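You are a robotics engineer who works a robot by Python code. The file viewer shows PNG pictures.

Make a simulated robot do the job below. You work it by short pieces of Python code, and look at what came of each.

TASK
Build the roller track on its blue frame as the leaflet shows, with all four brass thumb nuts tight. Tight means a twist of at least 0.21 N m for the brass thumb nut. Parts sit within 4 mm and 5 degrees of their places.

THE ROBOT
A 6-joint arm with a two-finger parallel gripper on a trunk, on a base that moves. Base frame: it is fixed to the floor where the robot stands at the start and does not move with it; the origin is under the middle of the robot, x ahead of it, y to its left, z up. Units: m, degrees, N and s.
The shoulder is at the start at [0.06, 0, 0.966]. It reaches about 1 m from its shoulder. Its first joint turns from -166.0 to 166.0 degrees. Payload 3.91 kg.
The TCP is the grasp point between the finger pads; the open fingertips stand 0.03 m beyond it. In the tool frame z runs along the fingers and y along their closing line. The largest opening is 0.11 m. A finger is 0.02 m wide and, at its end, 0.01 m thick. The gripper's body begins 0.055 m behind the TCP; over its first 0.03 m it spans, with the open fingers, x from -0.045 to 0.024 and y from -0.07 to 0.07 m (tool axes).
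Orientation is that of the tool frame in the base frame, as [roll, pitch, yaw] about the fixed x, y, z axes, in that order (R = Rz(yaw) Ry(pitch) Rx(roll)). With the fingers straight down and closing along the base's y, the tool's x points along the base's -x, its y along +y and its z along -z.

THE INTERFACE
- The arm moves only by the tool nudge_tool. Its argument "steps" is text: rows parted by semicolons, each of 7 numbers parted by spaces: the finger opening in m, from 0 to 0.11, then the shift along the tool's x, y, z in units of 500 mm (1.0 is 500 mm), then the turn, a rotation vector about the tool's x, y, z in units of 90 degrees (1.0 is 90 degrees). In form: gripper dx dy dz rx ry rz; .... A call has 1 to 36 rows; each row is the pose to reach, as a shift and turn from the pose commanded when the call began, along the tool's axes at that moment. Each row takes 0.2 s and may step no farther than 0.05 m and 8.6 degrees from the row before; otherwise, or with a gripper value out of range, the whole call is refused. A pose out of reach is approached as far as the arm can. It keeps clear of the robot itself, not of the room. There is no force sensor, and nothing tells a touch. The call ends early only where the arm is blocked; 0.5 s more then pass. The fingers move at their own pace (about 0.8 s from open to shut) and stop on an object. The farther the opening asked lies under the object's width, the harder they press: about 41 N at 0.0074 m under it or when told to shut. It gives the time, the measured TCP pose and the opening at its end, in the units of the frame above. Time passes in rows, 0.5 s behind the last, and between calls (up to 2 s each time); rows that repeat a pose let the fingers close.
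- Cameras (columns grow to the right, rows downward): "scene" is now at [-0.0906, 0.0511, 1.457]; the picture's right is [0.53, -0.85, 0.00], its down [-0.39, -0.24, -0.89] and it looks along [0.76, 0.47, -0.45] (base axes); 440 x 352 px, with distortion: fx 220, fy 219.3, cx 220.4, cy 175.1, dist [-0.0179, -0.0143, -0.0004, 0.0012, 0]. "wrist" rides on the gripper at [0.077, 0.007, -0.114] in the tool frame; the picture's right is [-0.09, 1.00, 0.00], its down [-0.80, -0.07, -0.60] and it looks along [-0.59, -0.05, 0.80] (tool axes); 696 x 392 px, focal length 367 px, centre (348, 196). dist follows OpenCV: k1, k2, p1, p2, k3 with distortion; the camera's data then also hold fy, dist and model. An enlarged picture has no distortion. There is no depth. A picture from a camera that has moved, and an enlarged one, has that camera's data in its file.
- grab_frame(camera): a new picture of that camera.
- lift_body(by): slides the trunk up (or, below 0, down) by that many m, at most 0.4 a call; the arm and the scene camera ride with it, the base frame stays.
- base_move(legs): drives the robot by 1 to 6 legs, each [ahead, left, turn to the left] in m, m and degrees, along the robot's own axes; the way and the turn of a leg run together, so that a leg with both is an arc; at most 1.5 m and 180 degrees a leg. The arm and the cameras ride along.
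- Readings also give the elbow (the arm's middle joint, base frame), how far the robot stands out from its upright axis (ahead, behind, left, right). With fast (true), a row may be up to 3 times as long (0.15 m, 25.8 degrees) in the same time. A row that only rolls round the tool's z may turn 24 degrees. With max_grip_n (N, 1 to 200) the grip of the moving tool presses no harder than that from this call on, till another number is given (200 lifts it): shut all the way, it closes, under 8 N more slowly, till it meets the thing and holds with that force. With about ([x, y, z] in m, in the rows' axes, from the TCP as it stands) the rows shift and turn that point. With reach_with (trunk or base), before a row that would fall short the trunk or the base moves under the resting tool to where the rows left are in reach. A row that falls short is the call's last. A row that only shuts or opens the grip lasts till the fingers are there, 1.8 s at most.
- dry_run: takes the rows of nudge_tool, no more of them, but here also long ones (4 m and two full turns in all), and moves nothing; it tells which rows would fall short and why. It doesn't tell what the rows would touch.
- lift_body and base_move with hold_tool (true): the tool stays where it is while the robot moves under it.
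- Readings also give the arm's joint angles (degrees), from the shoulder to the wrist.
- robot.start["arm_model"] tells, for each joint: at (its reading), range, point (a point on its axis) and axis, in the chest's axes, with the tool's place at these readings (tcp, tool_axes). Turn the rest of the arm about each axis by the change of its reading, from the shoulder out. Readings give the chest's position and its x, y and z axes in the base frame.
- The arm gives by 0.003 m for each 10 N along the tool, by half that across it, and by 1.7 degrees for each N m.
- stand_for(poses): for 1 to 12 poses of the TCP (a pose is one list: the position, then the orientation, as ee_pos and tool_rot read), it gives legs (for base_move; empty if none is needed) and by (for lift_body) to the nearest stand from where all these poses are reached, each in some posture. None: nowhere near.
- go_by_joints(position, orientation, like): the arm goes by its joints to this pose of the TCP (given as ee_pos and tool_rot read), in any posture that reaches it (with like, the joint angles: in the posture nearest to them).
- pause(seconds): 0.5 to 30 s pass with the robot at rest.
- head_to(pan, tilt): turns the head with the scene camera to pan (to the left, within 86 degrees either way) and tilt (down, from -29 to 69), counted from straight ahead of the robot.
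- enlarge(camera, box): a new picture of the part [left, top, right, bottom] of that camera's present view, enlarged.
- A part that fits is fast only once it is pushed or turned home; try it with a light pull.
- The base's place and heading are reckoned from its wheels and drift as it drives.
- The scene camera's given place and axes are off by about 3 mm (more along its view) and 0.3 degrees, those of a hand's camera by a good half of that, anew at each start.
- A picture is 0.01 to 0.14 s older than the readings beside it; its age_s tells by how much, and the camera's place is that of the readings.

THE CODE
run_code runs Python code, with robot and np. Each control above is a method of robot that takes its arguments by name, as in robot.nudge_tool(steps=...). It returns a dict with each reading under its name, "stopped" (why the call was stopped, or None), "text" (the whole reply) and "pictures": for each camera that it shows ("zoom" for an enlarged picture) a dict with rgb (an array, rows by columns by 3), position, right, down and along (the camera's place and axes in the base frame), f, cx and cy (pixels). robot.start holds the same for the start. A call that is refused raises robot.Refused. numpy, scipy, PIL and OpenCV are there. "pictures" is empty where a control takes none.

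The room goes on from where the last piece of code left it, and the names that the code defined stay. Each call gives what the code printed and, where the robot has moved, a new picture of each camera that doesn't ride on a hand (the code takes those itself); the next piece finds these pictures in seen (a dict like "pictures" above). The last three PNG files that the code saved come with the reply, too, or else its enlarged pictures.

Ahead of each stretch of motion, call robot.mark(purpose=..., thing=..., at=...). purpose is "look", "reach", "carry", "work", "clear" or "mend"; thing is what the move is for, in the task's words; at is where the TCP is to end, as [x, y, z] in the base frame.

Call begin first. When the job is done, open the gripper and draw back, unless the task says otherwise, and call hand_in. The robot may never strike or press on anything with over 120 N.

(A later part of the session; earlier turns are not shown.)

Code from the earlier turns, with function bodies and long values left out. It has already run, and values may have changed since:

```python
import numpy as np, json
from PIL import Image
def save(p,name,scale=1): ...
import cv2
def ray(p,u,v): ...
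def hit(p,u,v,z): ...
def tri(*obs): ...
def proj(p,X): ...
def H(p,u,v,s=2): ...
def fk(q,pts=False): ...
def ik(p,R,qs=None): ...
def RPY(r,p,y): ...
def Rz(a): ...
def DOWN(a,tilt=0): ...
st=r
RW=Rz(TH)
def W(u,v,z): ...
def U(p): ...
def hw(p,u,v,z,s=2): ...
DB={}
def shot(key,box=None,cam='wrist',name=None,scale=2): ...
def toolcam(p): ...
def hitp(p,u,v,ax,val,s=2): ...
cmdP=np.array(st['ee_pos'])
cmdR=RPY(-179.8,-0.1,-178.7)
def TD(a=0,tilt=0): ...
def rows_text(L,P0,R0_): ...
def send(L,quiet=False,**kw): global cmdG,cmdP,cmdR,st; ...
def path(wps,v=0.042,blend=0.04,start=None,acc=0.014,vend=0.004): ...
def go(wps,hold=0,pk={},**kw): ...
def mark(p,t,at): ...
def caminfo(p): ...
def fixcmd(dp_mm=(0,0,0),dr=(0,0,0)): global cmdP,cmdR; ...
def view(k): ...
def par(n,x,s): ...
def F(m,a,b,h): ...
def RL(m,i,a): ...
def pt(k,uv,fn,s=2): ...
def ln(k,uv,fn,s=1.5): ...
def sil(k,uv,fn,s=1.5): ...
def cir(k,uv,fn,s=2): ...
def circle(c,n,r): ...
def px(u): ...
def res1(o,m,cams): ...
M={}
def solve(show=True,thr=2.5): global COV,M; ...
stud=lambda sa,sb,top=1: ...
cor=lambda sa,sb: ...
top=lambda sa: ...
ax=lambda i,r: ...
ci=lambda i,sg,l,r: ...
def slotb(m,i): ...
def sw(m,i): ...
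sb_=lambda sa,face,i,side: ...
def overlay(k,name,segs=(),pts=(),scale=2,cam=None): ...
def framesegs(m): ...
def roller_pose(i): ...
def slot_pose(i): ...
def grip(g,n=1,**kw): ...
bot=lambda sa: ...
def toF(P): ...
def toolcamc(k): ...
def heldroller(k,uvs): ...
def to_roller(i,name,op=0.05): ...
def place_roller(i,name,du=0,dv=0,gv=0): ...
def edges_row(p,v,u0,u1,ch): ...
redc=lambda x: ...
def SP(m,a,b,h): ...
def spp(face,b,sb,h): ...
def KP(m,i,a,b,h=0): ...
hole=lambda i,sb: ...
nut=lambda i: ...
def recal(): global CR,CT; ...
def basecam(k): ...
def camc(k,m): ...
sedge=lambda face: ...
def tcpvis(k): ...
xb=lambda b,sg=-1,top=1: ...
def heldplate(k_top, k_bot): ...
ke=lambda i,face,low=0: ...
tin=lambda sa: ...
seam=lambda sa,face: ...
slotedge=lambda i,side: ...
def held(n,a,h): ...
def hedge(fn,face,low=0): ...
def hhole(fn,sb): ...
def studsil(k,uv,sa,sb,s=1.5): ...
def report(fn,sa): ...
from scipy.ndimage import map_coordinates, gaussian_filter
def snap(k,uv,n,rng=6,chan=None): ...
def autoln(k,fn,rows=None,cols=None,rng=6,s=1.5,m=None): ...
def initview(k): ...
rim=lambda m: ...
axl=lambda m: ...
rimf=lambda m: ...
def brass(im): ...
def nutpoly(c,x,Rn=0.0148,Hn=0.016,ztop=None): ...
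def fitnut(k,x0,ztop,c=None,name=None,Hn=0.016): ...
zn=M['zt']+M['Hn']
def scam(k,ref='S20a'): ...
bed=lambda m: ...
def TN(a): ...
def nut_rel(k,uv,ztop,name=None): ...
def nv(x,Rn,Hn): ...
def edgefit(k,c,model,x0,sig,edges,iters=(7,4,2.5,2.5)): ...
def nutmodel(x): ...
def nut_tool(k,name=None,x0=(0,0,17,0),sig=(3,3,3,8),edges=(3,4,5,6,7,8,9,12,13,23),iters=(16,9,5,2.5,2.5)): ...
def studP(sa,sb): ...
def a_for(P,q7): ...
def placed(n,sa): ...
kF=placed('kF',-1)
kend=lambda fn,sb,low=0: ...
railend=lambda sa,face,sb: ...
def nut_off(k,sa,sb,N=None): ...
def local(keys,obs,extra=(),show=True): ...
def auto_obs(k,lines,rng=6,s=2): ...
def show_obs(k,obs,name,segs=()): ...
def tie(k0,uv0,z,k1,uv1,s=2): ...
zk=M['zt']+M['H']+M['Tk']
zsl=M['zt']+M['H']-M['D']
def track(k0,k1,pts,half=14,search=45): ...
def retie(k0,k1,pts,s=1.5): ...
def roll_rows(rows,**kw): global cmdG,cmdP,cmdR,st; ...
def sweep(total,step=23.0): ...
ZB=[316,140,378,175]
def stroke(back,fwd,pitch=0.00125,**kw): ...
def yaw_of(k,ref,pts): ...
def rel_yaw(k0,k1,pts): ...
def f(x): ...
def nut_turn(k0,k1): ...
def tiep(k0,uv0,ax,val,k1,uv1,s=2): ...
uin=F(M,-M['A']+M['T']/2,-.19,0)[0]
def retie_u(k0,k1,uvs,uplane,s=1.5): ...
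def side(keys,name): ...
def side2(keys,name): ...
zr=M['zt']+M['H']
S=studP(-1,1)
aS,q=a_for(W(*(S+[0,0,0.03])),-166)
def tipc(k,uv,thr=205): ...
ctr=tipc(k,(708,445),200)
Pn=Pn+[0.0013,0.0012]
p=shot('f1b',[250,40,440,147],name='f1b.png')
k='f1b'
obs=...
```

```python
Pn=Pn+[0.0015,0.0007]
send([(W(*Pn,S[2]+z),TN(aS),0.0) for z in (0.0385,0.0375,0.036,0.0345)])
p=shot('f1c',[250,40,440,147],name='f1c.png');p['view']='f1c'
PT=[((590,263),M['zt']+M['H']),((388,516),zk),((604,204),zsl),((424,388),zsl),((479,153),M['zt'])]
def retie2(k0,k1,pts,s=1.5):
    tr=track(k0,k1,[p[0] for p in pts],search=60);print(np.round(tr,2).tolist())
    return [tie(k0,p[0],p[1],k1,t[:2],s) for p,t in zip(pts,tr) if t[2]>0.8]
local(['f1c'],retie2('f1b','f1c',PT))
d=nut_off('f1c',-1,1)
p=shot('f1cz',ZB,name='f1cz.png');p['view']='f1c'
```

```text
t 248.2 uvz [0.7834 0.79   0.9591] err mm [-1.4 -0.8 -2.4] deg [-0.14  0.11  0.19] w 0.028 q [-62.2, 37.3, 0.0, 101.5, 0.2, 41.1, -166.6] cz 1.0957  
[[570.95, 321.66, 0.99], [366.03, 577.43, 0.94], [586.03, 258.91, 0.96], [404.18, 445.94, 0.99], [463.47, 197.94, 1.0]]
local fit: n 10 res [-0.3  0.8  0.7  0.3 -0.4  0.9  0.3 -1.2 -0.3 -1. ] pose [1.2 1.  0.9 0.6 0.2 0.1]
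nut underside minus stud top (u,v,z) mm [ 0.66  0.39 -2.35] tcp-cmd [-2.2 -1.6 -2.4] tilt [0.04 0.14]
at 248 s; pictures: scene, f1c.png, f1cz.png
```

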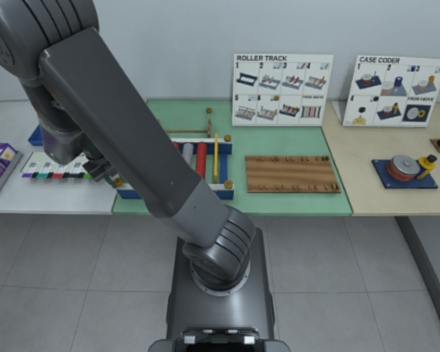

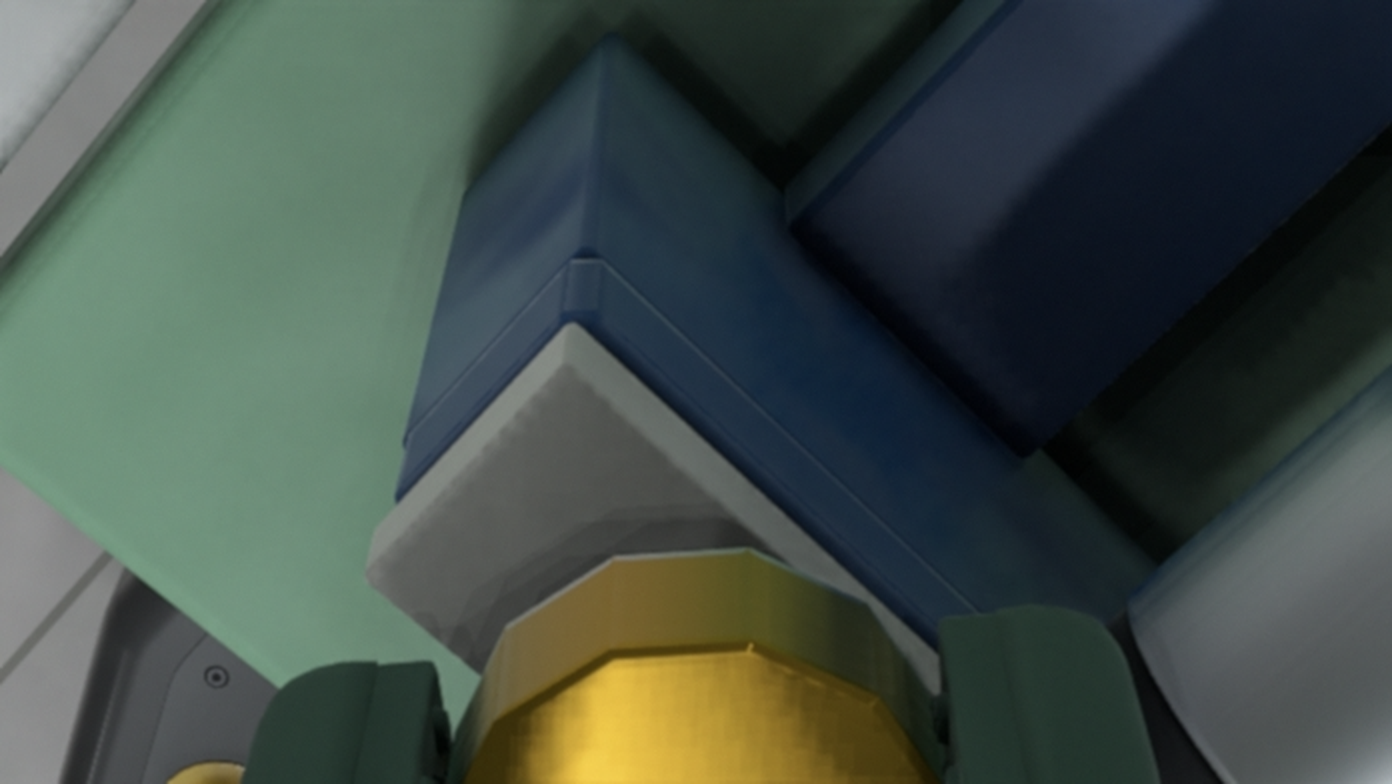

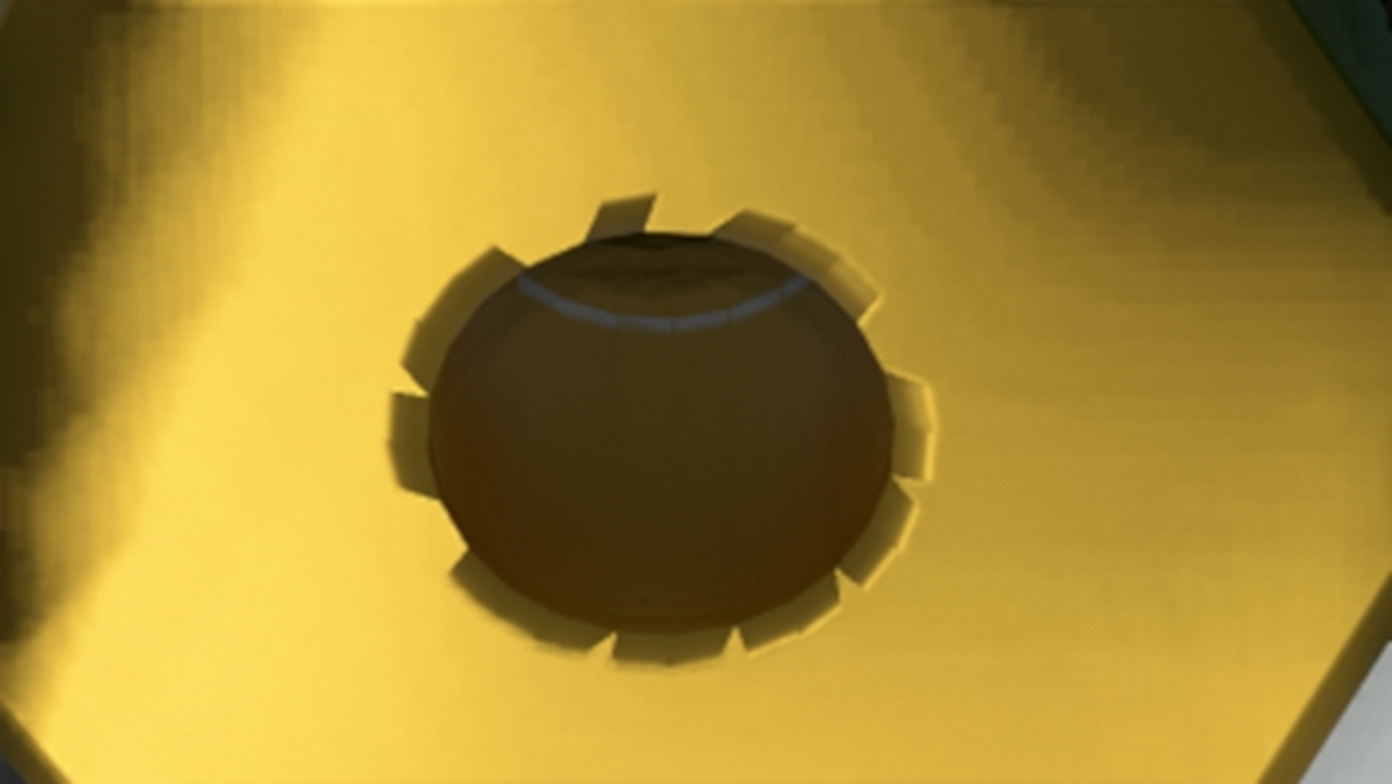

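```python
mark('work','brass thumb nut',W(S[0],S[1],0.947))
send([(W(*Pn,S[2]+z),TN(aS),0.0) for z in (0.032,0.029,0.0268,0.0257)])
p=shot('f1dz',ZB);p['view']='f1d'
ez=U(np.array(st['ee_pos'])-cmdP)[2]
if ez<0.0012:
    roll_rows([(0.0,0.00125*a/360,a) for a in sweep(334)])
    p=shot('f1ez',ZB);p['view']='f1e'
    side2(['f1dz','f1ez','f0dz','f0ez'],'cmp.png')
else: side2(['f1dz','f0dz','f0ez'],'cmp.png')
```

```text
t 249.2 uvz [0.7823 0.7897 0.9533] err mm [-2.5 -1.1  0.6] deg [-0.21  0.17  0.19] w 0.0278 q [-62.2, 38.2, 0.0, 101.6, 0.2, 40.0, -166.7] cz 1.0958  
t 253.0 uvz [0.7811 0.7902 0.9498] err mm [-3.7 -0.6 -1.7] deg [-0.28  0.1   0.29] w 0.0275 q7 167.4
at 253 s; pictures: scene, cmp.png
```

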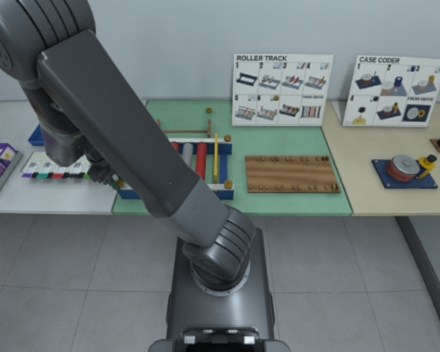

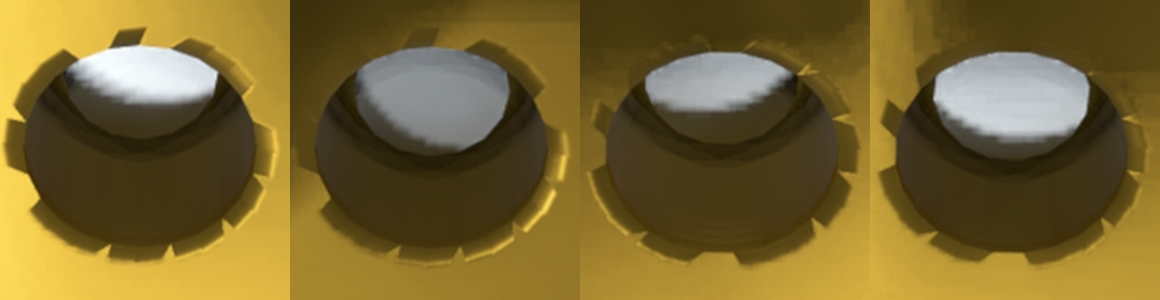

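```python
stroke(330,330)
p=shot('f1fz',ZB);p['view']='f1f'
stroke(330,330)
p=shot('f1gz',ZB);p['view']='f1g'
p=shot('f1g',[230,60,470,195],name='f1g.png');p['view']='f1g'
side2(['f1fz','f1gz','f0gz','f0hz','v2'],'cmp.png')
for a,b in [('f1ez','f1fz'),('f1fz','f1gz')]:
    try: print(a,b,nut_turn(a,b))
    except Exception as e: print(a,b,e)
```

```text
t 257.4 uvz [0.7836 0.7897 0.9512] err mm [-1.2 -1.1 -0.3] deg [-0.35  0.31  0.49] w 0.0363 q7 -163.0  
t 262.1 uvz [0.7818 0.7905 0.9486] err mm [-3.  -0.3 -1.7] deg [-0.21 -0.02  0.48] w 0.0292 q7 167.6  
t 266.6 uvz [0.7819 0.7899 0.9486] err mm [-2.9 -0.9 -1.7] deg [-0.35  0.17  0.29] w 0.037 q7 -162.7  
t 271.4 uvz [0.7822 0.7898 0.9463] err mm [-2.6 -1.  -2.9] deg [-0.54  0.28  0.19] w 0.0292 q7 167.6  
f1ez f1fz max() iterable argument is empty
f1fz f1gz (np.float64(-44.5), np.float64(0.37), array([ 1.55, -0.27,  3.02]))
at 271 s; pictures: scene, f1g.png, cmp.png
```

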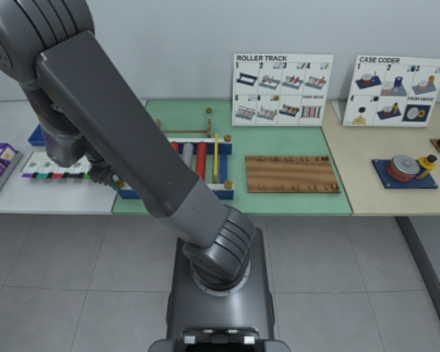

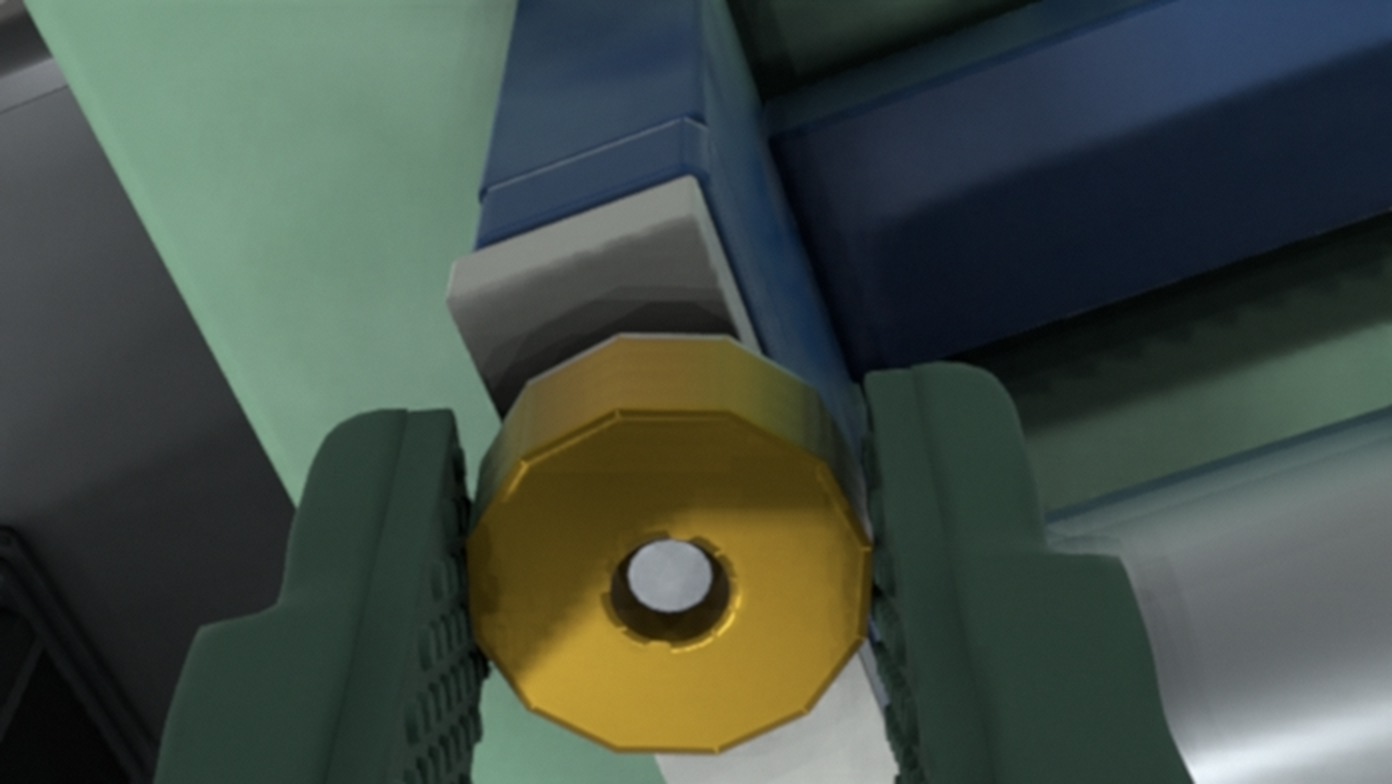

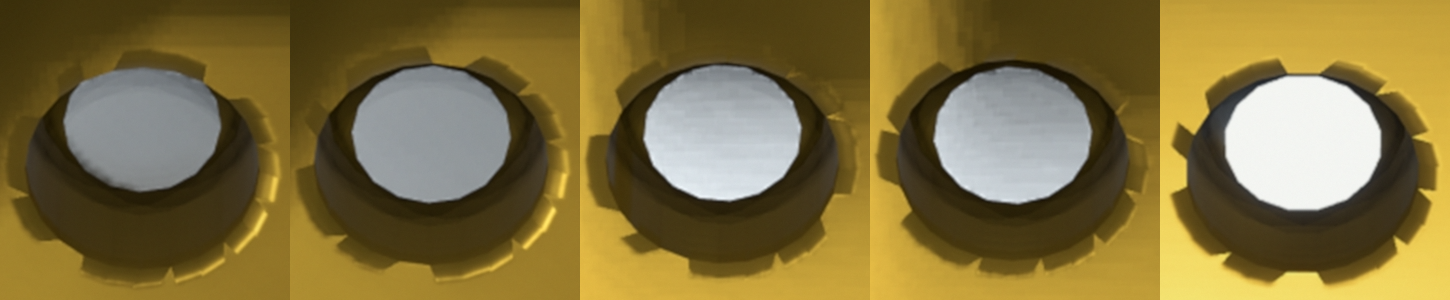

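```python
stroke(205,205,pitch=0.0005,max_grip_n=200)
p=shot('f1hz',ZB);p['view']='f1h'
p=shot('f1h',[230,60,470,195],name='f1h.png');p['view']='f1h'
side2(['f1gz','f1hz','f0hz'],'cmp.png')
rel_yaw('f1g','f1h',[((690,120),zsl),((485,192),zsl),((693,177),zr),((452,265),zr),((765,105),M['zt']+0.005),((852,378),M['zt']+0.03),((1047,517),0.89)])
```

```text
t 274.9 uvz [0.7836 0.791  0.9487] err mm [-1.2  0.2 -0.5] deg [-0.58  0.05  0.18] w 0.037 q7 -37.5  
t 278.1 uvz [0.7823 0.7902 0.9486] err mm [-2.5 -0.7 -0.3] deg [-0.03  0.24  0.49] w 0.0289 q7 166.9  
shift mm [-0.04 -0.78  0.21] turn deg [0.39 0.05 0.48] res [-0.1  0.5 -0.3  0.3  0.1  1.2  0.2 -1.1 -0.  -0.3 -1.2 -1.   1.2  0.2] 7
at 278 s; pictures: scene, f1h.png, cmp.png
```

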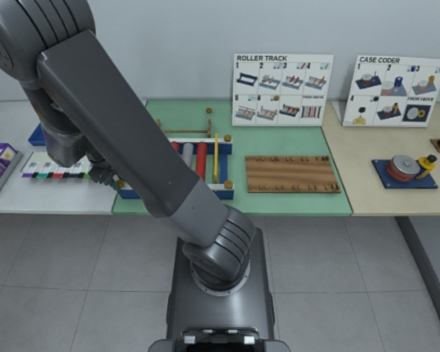

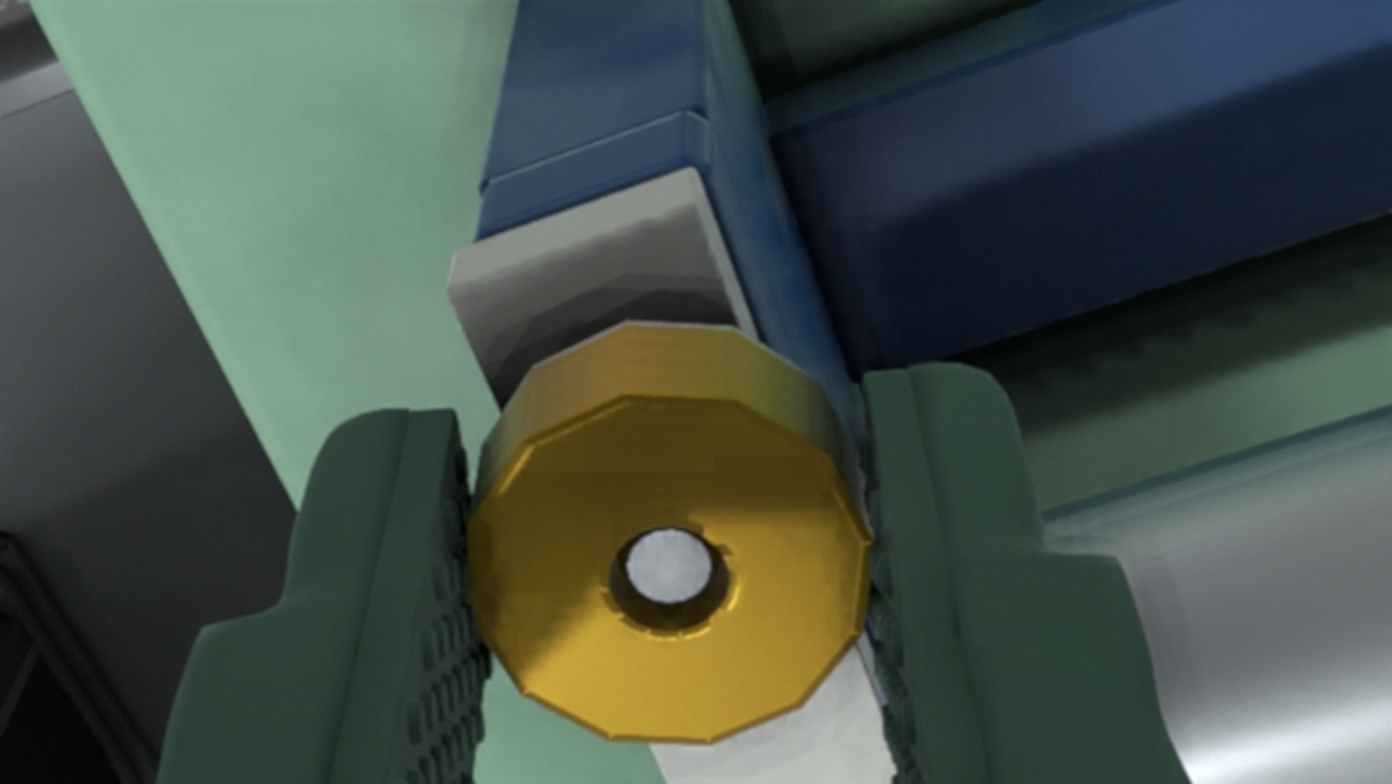

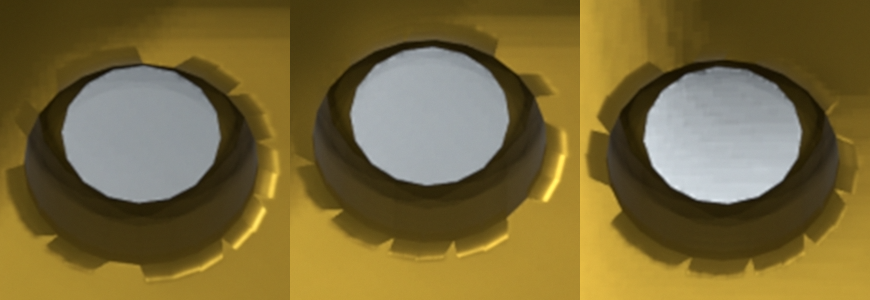

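```python
def ring2(k,guess):
    c=toolcamc(k);im=gaussian_filter(DB[k]['rgb'].astype(float),(0.8,0.8,0));g=np.log(im[...,0]+5)
    a=np.radians(np.arange(0,360,0.5))
    def samp(x,y,r):
        q=proj(c,np.stack([x+r*np.cos(a),y+r*np.sin(a),0*a+0.018],1))-.5;return map_coordinates(g,[q[:,1],q[:,0]],order=1,mode='nearest')
    X=hitp(c,*guess,2,0.018,1)
    from scipy.optimize import minimize
    f=lambda y:-np.clip(samp(y[0]/1e3,y[1]/1e3,y[2]/1e3+0.00008)-samp(y[0]/1e3,y[1]/1e3,y[2]/1e3-0.00008),0,0.6).mean()
    best=min((minimize(f,[X[0]*1e3+dx,X[1]*1e3+dy,4.3],method='Nelder-Mead',options=dict(initial_simplex=np.array([X[0]*1e3+dx,X[1]*1e3+dy,4.3])+np.r_[np.zeros((1,3)),np.eye(3)*0.15])) for dx in(-.2,0,.2) for dy in (-.15,.15)),key=lambda r:r.fun).x
    rs=np.arange(-0.3,1.5,0.03);im2=np.array([samp(best[0]/1e3,best[1]/1e3,(best[2]+r)/1e3) for r in rs])
    return best,im2,rs
def unroll(keys,guesses,name):
    out=[];sig=[]
    for k,gs in zip(keys,guesses):
        b,im2,rs=ring2(k,gs);print(k,b.round(2))
        d=im2-im2[-8:].mean(0);out+= [np.clip(128+d*300,0,255),np.zeros((4,720))]
        s=np.abs(d[(rs>0.2)&(rs<0.6)].mean(0));s=np.abs(np.gradient(gaussian_filter(s,2,mode='wrap')));s=np.minimum(s,np.percentile(s,92));sig.append(s-s.mean())
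    Image.fromarray(np.vstack(out).astype(np.uint8)).resize((1440,len(keys)*128)).save(name)
    for s0,s1 in zip(sig[:-1],sig[1:]):
        cc=np.real(np.fft.ifft(np.fft.fft(s1)*np.conj(np.fft.fft(s0))))/np.linalg.norm(s0)/np.linalg.norm(s1);i=cc.argmax();print('turn',(i*0.5+180)%360-180,round(cc[i],2))
unroll(['f1ez','f1fz','f1gz','f1hz'],[(332,227),(332,247),(332,243),(330,221)],'un.png')
```

```text
f1ez [ 0.94 -0.31  4.35]
f1fz [ 0.03 -0.36  4.38]
f1gz [ 0.25 -0.39  4.38]
f1hz [ 1.21 -0.36  4.36]
turn -29.5 0.61
turn -30.0 0.67
turn 122.0 0.43
at 278 s; pictures: un.png
```

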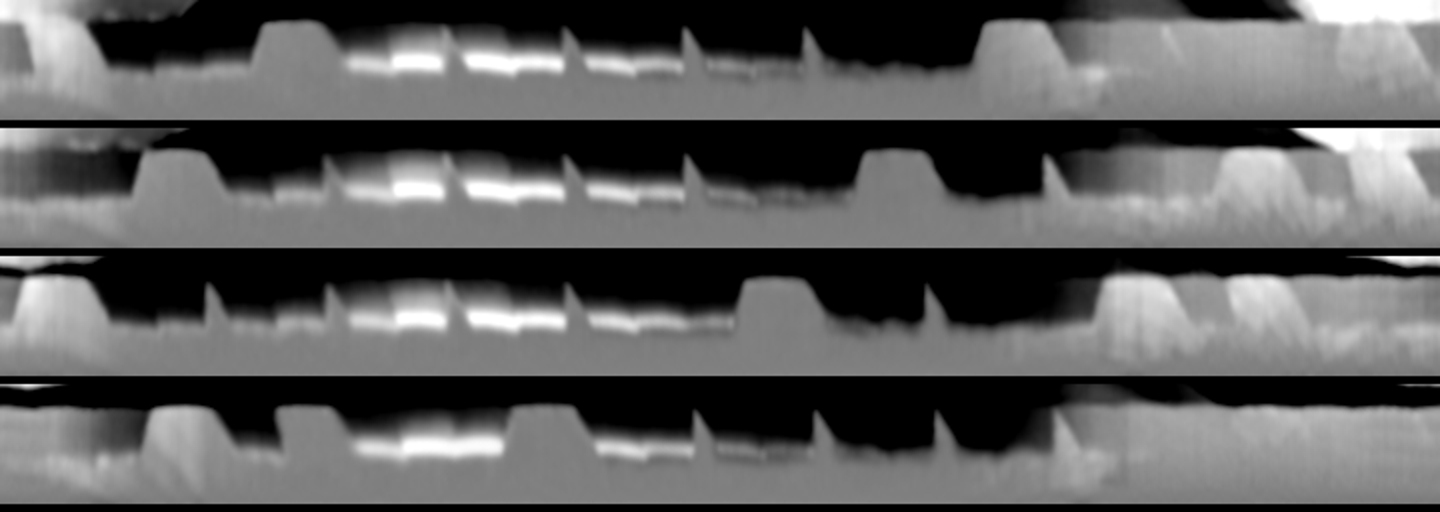

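```python
grip(0.037)
p=shot('f1i',[230,60,470,195],name='f1i.png');p['view']='f1i'
PL=[((690,113),zsl),((485,184),zsl),((695,168),zr),((452,257),zr),((765,105),M['zt']+0.005),((852,378),M['zt']+0.03),((1047,514),0.89)]
rel_yaw('f1h','f1i',PL)
```

```text
t 278.8 uvz [0.7828 0.7893 0.9459] err mm [-2.  -1.5 -3. ] deg [-0.03  0.24  0.39] w 0.0366 q [-62.1, 38.8, 0.0, 101.9, 0.4, 39.1, 167.0] cz 1.0957  
shift mm [-3.43 -3.   -8.18] turn deg [ 0.85 -1.24 -4.33] res [  2.  -16.9  -2.6  15.7   6.9 -19.7   0.8  21.6  13.   -5.3 -20.    4.9] 6
at 279 s; pictures: scene, f1i.png
```

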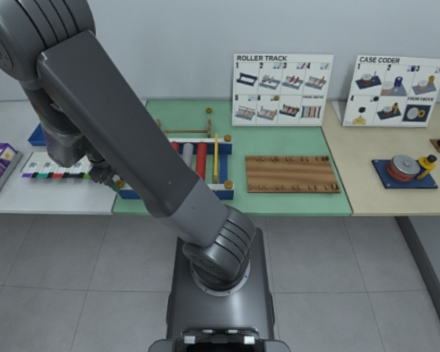

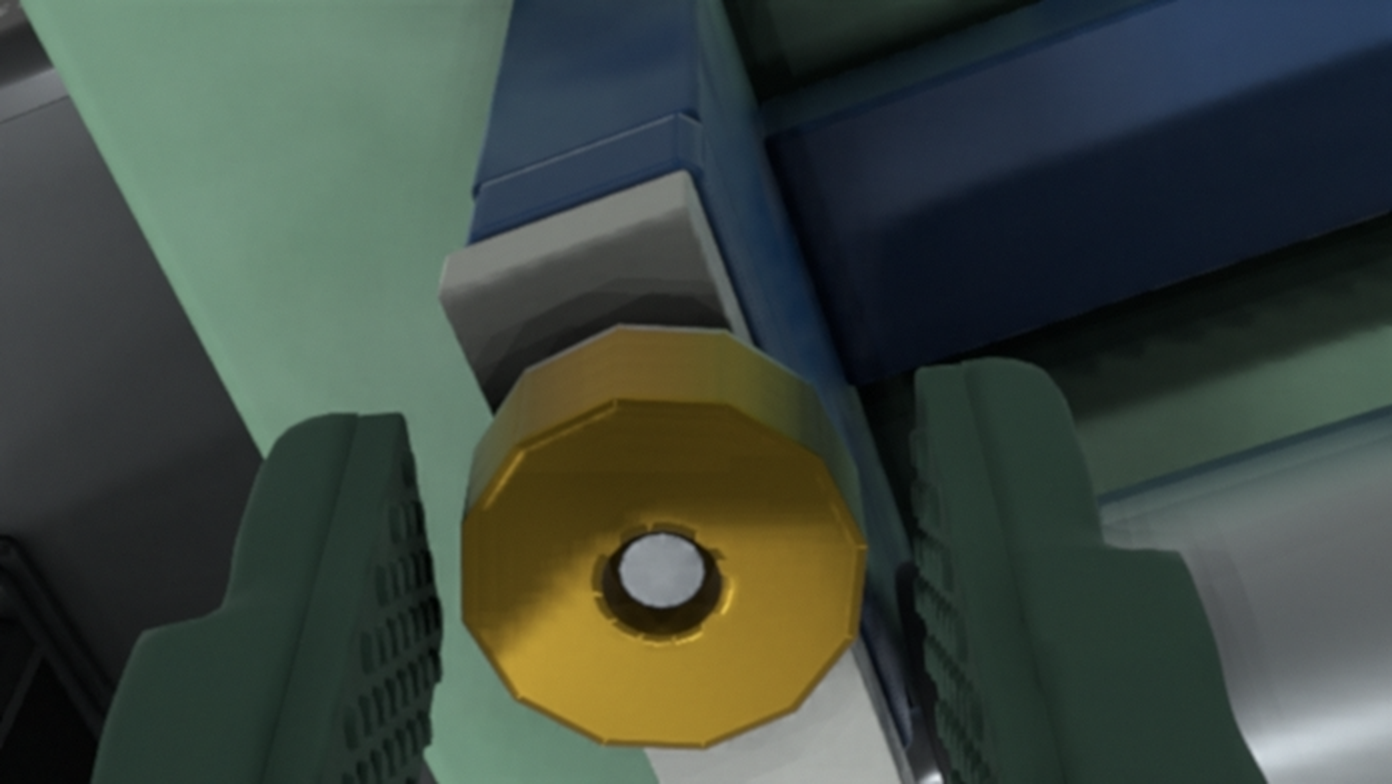

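```python
PL=[((690,113),zsl),((485,184),zsl),((695,168),zr),((452,257),zr),((765,105),M['zt']+0.005),((668,566),0.927),((628,322),0.914),((735,326),0.914),((710,742),0.929),((610,738),0.929),((40,103),0.3)]
rel_yaw('f1h','f1i',PL)
```

```text
shift mm [ 0.37 -0.18 -0.67] turn deg [ 0.04 -0.15 -0.19] res [-0.   0.2 -0.3 -0.2  0.5 -0.2  0.1  1.2 -1.9 -0.   1.7  0.4  1.2 -0.1
  0.  -1.5 -0.6  0.9 -1.4 -0.7  0.8 -0.2] 11
at 279 s; pictures: none, as the robot has not moved
```

```python
roll_rows([(0.037,0,a) for a in sweep(-53.4)])
p=shot('f1j0',[230,60,470,195]);p['view']='f1j0'
roll_rows([(0.0,0,0)]+[(0.0,0,a) for a in (4,12,22,30,35)],max_grip_n=200)
p=shot('f1j',[230,60,470,195],name='f1j.png');p['view']='f1j'
p=shot('f1jz',ZB);p['view']='f1j'
unroll(['f1hz','f1jz'],[(330,221),(331,235)],'un.png')
```

```text
t 280.2 uvz [0.7837 0.7897 0.9473] err mm [-1.1 -1.1 -1.6] deg [-0.34  0.18  0.29] w 0.0366 q7 113.9  
t 282.2 uvz [0.7826 0.7899 0.9479] err mm [-2.2 -0.9 -1. ] deg [-0.29  0.2   1.49] w 0.0283 q7 147.6  
f1hz [ 1.21 -0.36  4.36]
f1jz [ 0.59 -0.36  4.36]
turn -7.0 0.26
at 282 s; pictures: scene, f1j.png, un.png
```

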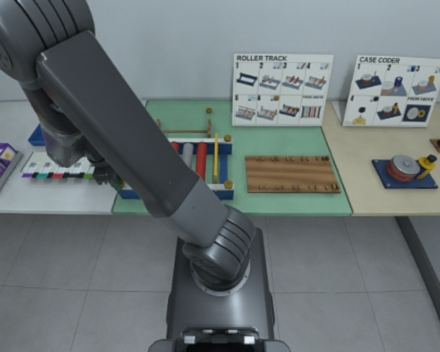

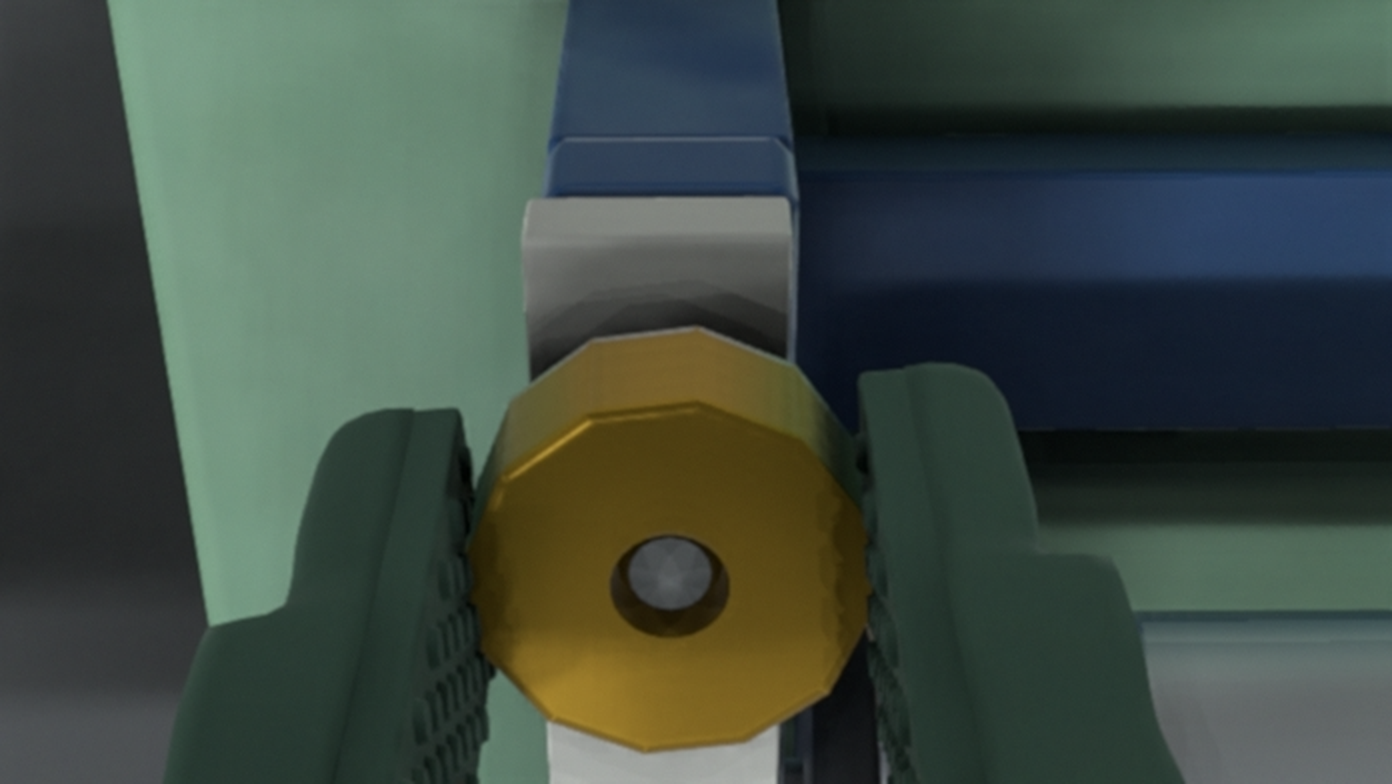

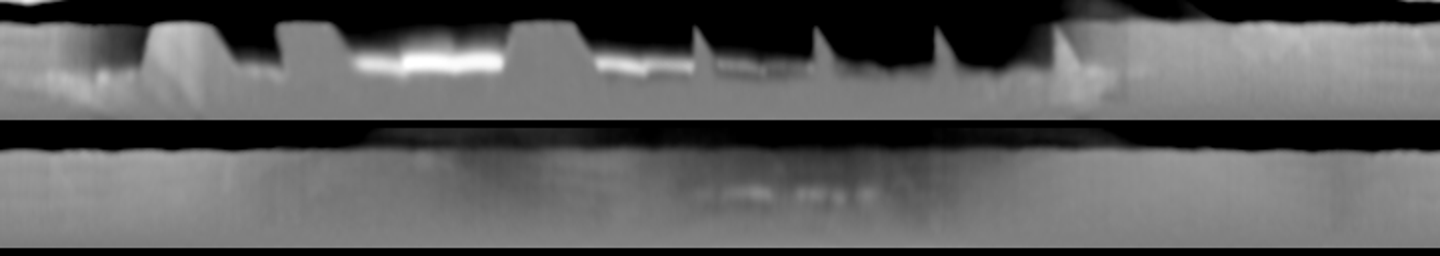

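```python
p=shot('sc_c',[185,92,235,132],cam='scene');p['view']='sc_c'
xy,ph,Rn=fitnut('sc_c',[M['nu2'],M['nv2']],zn,name='sc_c_fit.png');print(xy,ph,Rn)
print('flats square for a =',(ph+15-90)%30,'mod 30')
Rt=RW.T@cmdR;print('a now',np.degrees(np.arctan2(Rt[1,1],Rt[0,1]))-90)
```

```text
[1.2737 0.5049] 1.502052625561155 0.01508261368862471
flats square for a = 16.502052625561163 mod 30
a now -87.18547202895493
at 282 s; pictures: sc_c_fit.png
```

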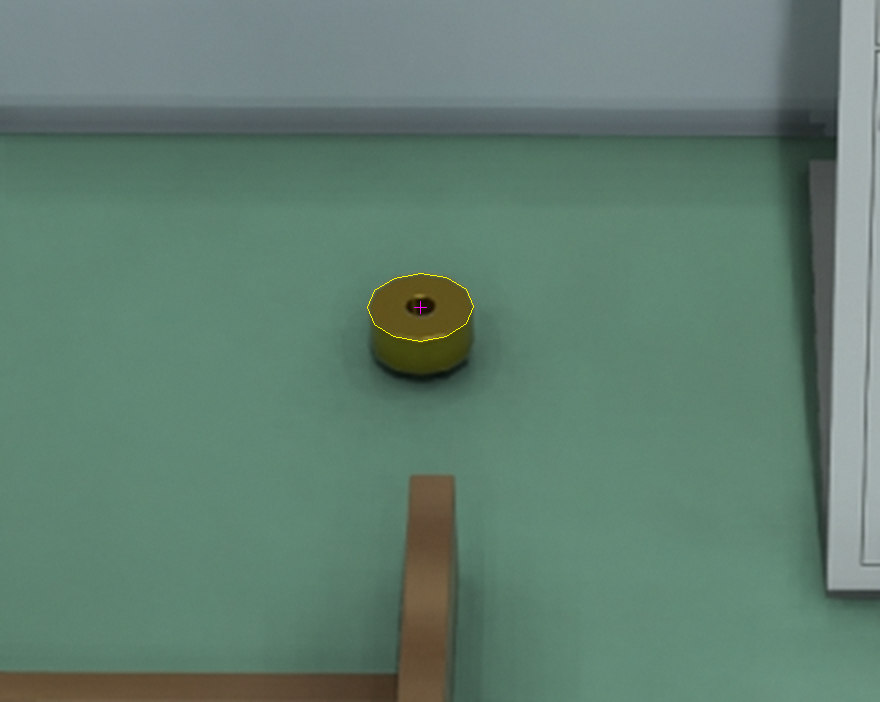

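```python
n2=np.array([1.2742,0.5048]);a2=16.5
wps=[(W(*Pn,1.0),cmdR,0.037),(W(1.02,0.655,1.005),TN(-35),0.044),(W(1.255,0.516,0.965),TN(a2-3),0.044),(W(*n2,0.925),TN(a2),0.044)]
r=robot.dry_run(steps=rows_text([w[:3] for w in wps]+[(W(*n2,0.868),TN(a2),0.044)],cmdP,cmdR));print(r['text'])
for w in wps[2:]: print(a_for(w[0],0)[1].round(1))
if 'every row is in reach' in r['text']:
    mark('clear','brass thumb nut',W(*Pn,1.0))
    grip(0.037)
    p=shot('f1k',[230,60,470,195]);p['view']='f1k'
    rel_yaw('f1j','f1k',[((562,140),zsl),((780,139),zsl),((535,199),zr),((788,198),zr),((697,328),0.914),((595,338),0.914),((650,748),0.929),((670,575),0.927),((800,172),M['zt']+0.03)])
    mark('reach','brass thumb nut',W(*n2,0.869))
    go(wps,pk=dict(blend=0.03))
    p=shot('n2a',[230,40,450,164]);p['view']='n2a'
    c=camc('n2a',M);uv=proj(c,np.array([[*n2,zn]]))[0]*2-0.5;print(uv)
    xy,da,P_=nut_rel('n2a',uv,zn,'n2a.png')
```

```text
every row is in reach
Traceback (most recent call last):
  File "code86", line 5, in a_for
    ch=np.array(st['chest position']);q,e=ik(Rz(-4.44)@(P-ch),DOWN(0),[0,30,0,90,0,50,0]);return q[6]-q7-0.06,q
                                          ~~^^^^^^^^^^^^^^^^^^^^^^^^^^^^^^^^^^^^^^^^^^^^^
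  File "code8", line 20, in ik
    s=least_squares(f,np.clip(qs[idx],RG[idx,0]+.1,RG[idx,1]-.1),bounds=(RG[idx,0],RG[idx,1]))
  File "code8", line 18, in f
    q=qs.copy();q[idx]=x;pp,RR=fk(q)
                               ~~^^^
  File "code8", line 7, in fk
    P.append(R@PT[i]+t)
             ~^~~~~~
ValueError: setting an array element with a sequence. The requested array has an inhomogeneous shape after 1 dimensions. The detected shape was (2,) + inhomogeneous part.
at 282 s; pictures: scene
```

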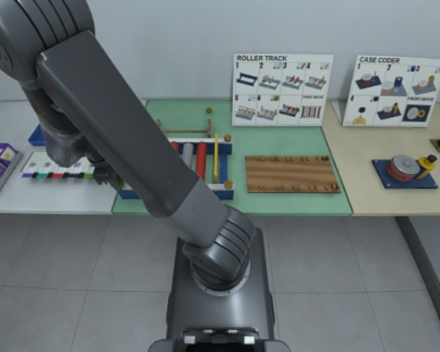

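```python
am=robot.start['arm_model']
PT=np.array(am['point'])
for w in wps[2:]: print(a_for(w[0],0)[1].round(1))
print(a_for(W(1.1459,0.457,0.869),-166))
mark('clear','brass thumb nut',W(*Pn,1.0))
grip(0.037)
p=shot('f1k',[230,60,470,195]);p['view']='f1k'
rel_yaw('f1j','f1k',[((562,140),zsl),((780,139),zsl),((535,199),zr),((788,198),zr),((697,328),0.914),((595,338),0.914),((650,748),0.929),((670,575),0.927),((800,172),M['zt']+0.03)])
mark('reach','brass thumb nut',W(*n2,0.869))
go(wps,pk=dict(blend=0.03))
p=shot('n2a',[230,40,450,164]);p['view']='n2a'
c=camc('n2a',M);uv=proj(c,np.array([[*n2,zn]]))[0]*2-0.5;print(uv)
xy,da,P_=nut_rel('n2a',uv,zn,'n2a.png')
```

```text
[-10.7  69.9   0.   31.8  -0.1  78.4  10.7]
[-9.6 75.8  0.  25.8 -0.1 78.5  9.6]
(np.float64(173.18705613441088), array([-7.1754, 63.3871,  0.    , 64.3919, -0.119 , 52.2846,  7.2471]))
t 283.1 uvz [0.7831 0.7898 0.9479] err mm [-1.7 -1.  -1. ] deg [-0.29  0.3   0.49] w 0.0372 q [-62.1, 38.8, 0.0, 101.6, 0.2, 39.7, 148.7] cz 1.0957  
shift mm [ 0.3  -0.12  0.07] turn deg [-0.07 -0.36 -0.59] res [-0.6 -1.1 -1.1  0.9  1.4 -0.7  0.7  0.6 -1.2 -0.1 -1.9  0.8  0.4  0.
  1.  -0.6  1.6  0.3] 9
t 288.1 uvz [1.2727 0.5073 0.9242] err mm [-1.5  2.5 -0.8] deg [-0.06  0.06  0.1 ] w 0.0442 q [-9.6, 74.5, 0.0, 28.1, 0.2, 77.2, -7.1] cz 1.0959  
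[706.9276 445.3607]
nut [1.2742 0.5045] R 0.01492 tcp [1.2732 0.507  0.924 ] a 16.59 turn to square -0.73 in tool [-0.0002 -0.0029  0.0727]
at 288 s; pictures: scene, n2a.png
```

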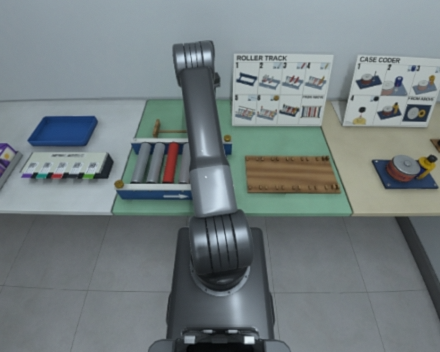

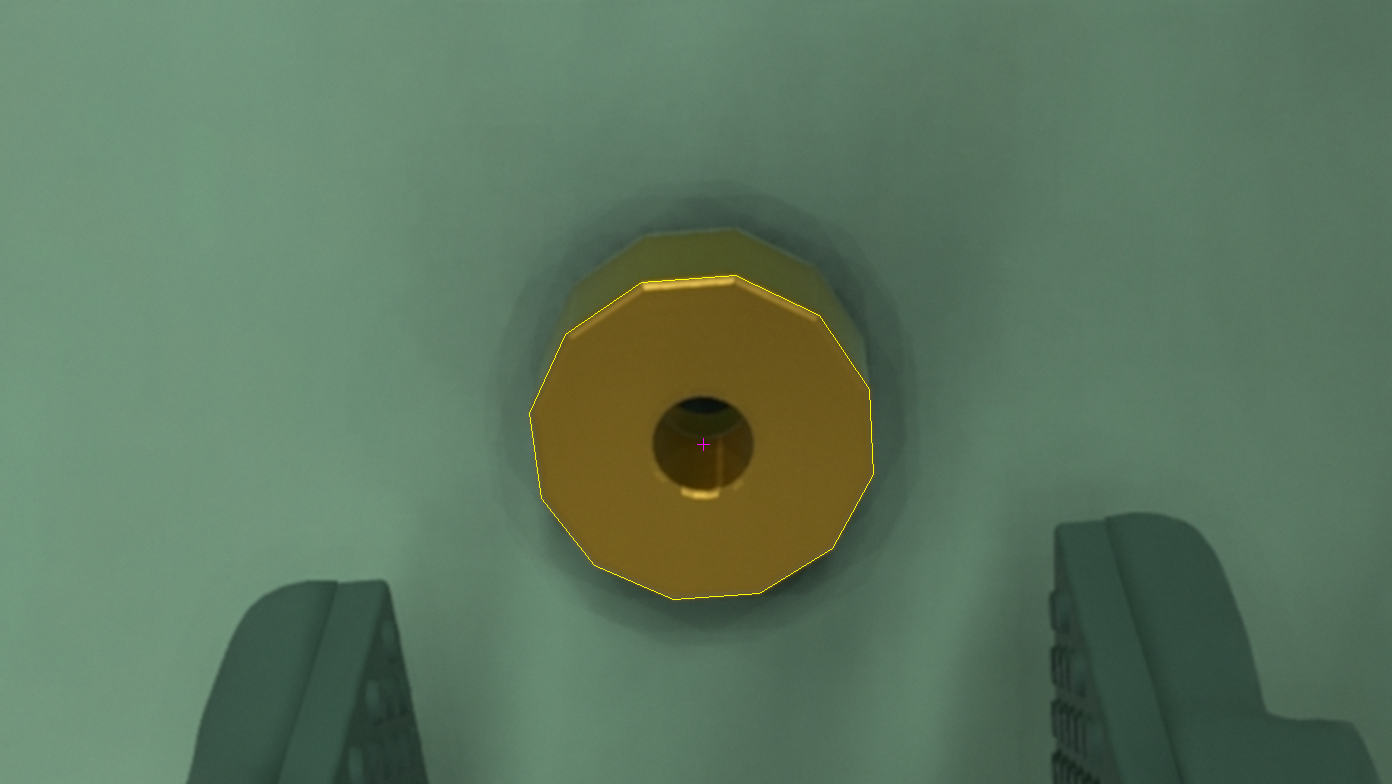

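```python
go([(W(1.2752,0.5042,0.869),TN(15.9),0.044,0.025)])
p=shot('n2b',[230,60,470,195]);p['view']='n2b'
c=camc('n2b',M);uv=proj(c,np.array([[*xy,zn]]))[0]*2-0.5
xy2,da,P_=nut_rel('n2b',uv,zn);R_=tcpvis('n2b')[1];g0=R_.T@(np.r_[xy2,zn]-P_)*1e3
x=nut_tool('n2b','n2b.png',x0=(g0[0],g0[1],g0[2],0))
```

```text
t 289.3 uvz [1.2732 0.5057 0.8674] err mm [-2.   1.5 -1.6] deg [-0.14  0.35  0.1 ] w 0.0442 q [-9.6, 79.0, 0.0, 27.7, 0.2, 73.2, -6.6] cz 1.096  
nut [1.2734 0.5038] R 0.01494 tcp [1.2738 0.5058 0.8677] a 16.02 turn to square 0.22 in tool [ 0.0009 -0.0019  0.0163]
nut in tool: x 0.19 y -2.02 ztop 17.41 phase 0.40  (res 0.23 px, n 30)
at 289 s; pictures: scene, n2b.png
```

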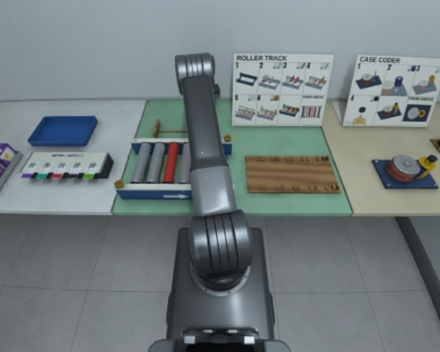

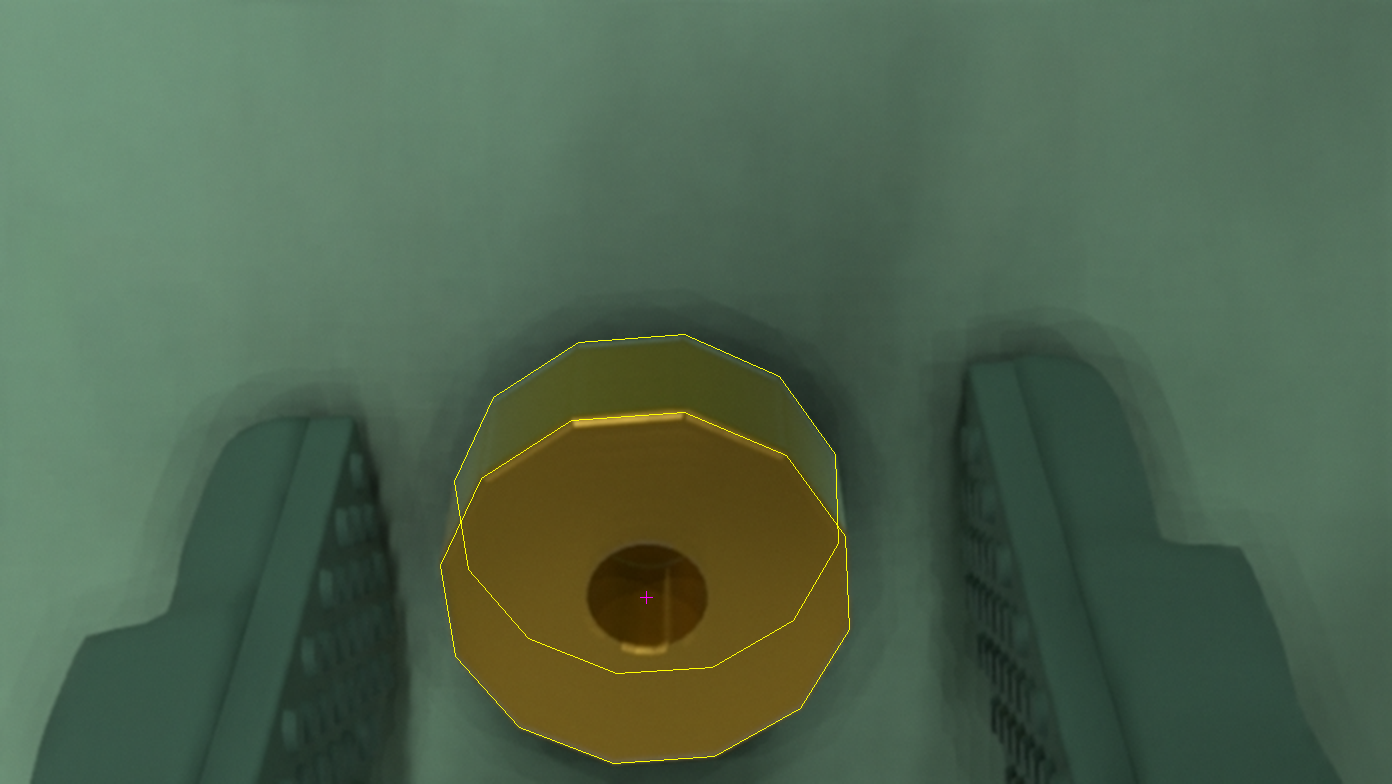

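```python
grip(0.0,max_grip_n=16)
p=shot('n2c',[230,60,470,195],name='n2c.png');p['view']='n2c'
NUT=nut_tool('n2c',None,x0=(0.2,-0.35,17.6,0))
assert 0.026<st['gripper_width']<0.031
S=studP(1,1);aS,q=a_for(W(*(S+[0,0,0.03])),-166);print(aS,q)
mark('carry','brass thumb nut',W(*(S+[0,0,0.022])))
Pn=S[:2]-(RW.T@TN(aS)@np.array([NUT[0]+0.2,NUT[1],0]))[:2]/1e3+[0.0012,0.0008]
go([(W(1.268,0.507,0.95),TN(19),0.0),(W(1.13,0.655,1.01),TN(112),0.0),(W(*Pn,1.02),TN(aS-3),0.0),(W(*Pn,S[2]+0.078),TN(aS),0.0)])
p=shot('f2a',[250,40,440,147],name='f2a.png');p['view']='f2a'
c=camc('f2a',M);print(proj(c,np.array([S,stud(1,1,0)(M)]))*2-0.5)
nut_off('f2a',1,1)
```

```text
t 290.9 uvz [1.2727 0.5055 0.8674] err mm [-2.5  1.3 -1.6] deg [-0.21  0.22  0.1 ] w 0.0279 q [-9.6, 78.9, 0.0, 28.0, 0.1, 73.0, -6.6] cz 1.0959  
nut in tool: x 0.44 y -0.36 ztop 17.32 phase -1.59  (res 0.05 px, n 27)
208.48710610766847 [-42.5248  51.9137   0.      71.4833  -0.0432  56.7113  42.5471]
t 296.6 uvz [1.0254 0.7662 1.0166] err mm [-1.1  1.6 -1.6] deg [-0.08  0.13  0.22] w 0.0279 q [-39.0, 47.3, 0.0, 68.5, 0.2, 64.0, -149.7] cz 1.0961  
t 298.6 uvz [1.0023 0.7897 1.0019] err mm [-0.7  0.3 -3.1] deg [-0.1  -0.03 -0.09] w 0.0279 q [-42.3, 47.6, 0.0, 70.5, 0.0, 61.6, -166.3] cz 1.0961  
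[[716.673  492.0118]
 [716.3822 377.9967]]
nut underside minus stud top (u,v,z) mm [-0.46  1.   41.79] tcp-cmd [-1.8  0.1 -3.1] tilt [0.16 0.19]
at 299 s; pictures: scene, n2c.png, f2a.png
```

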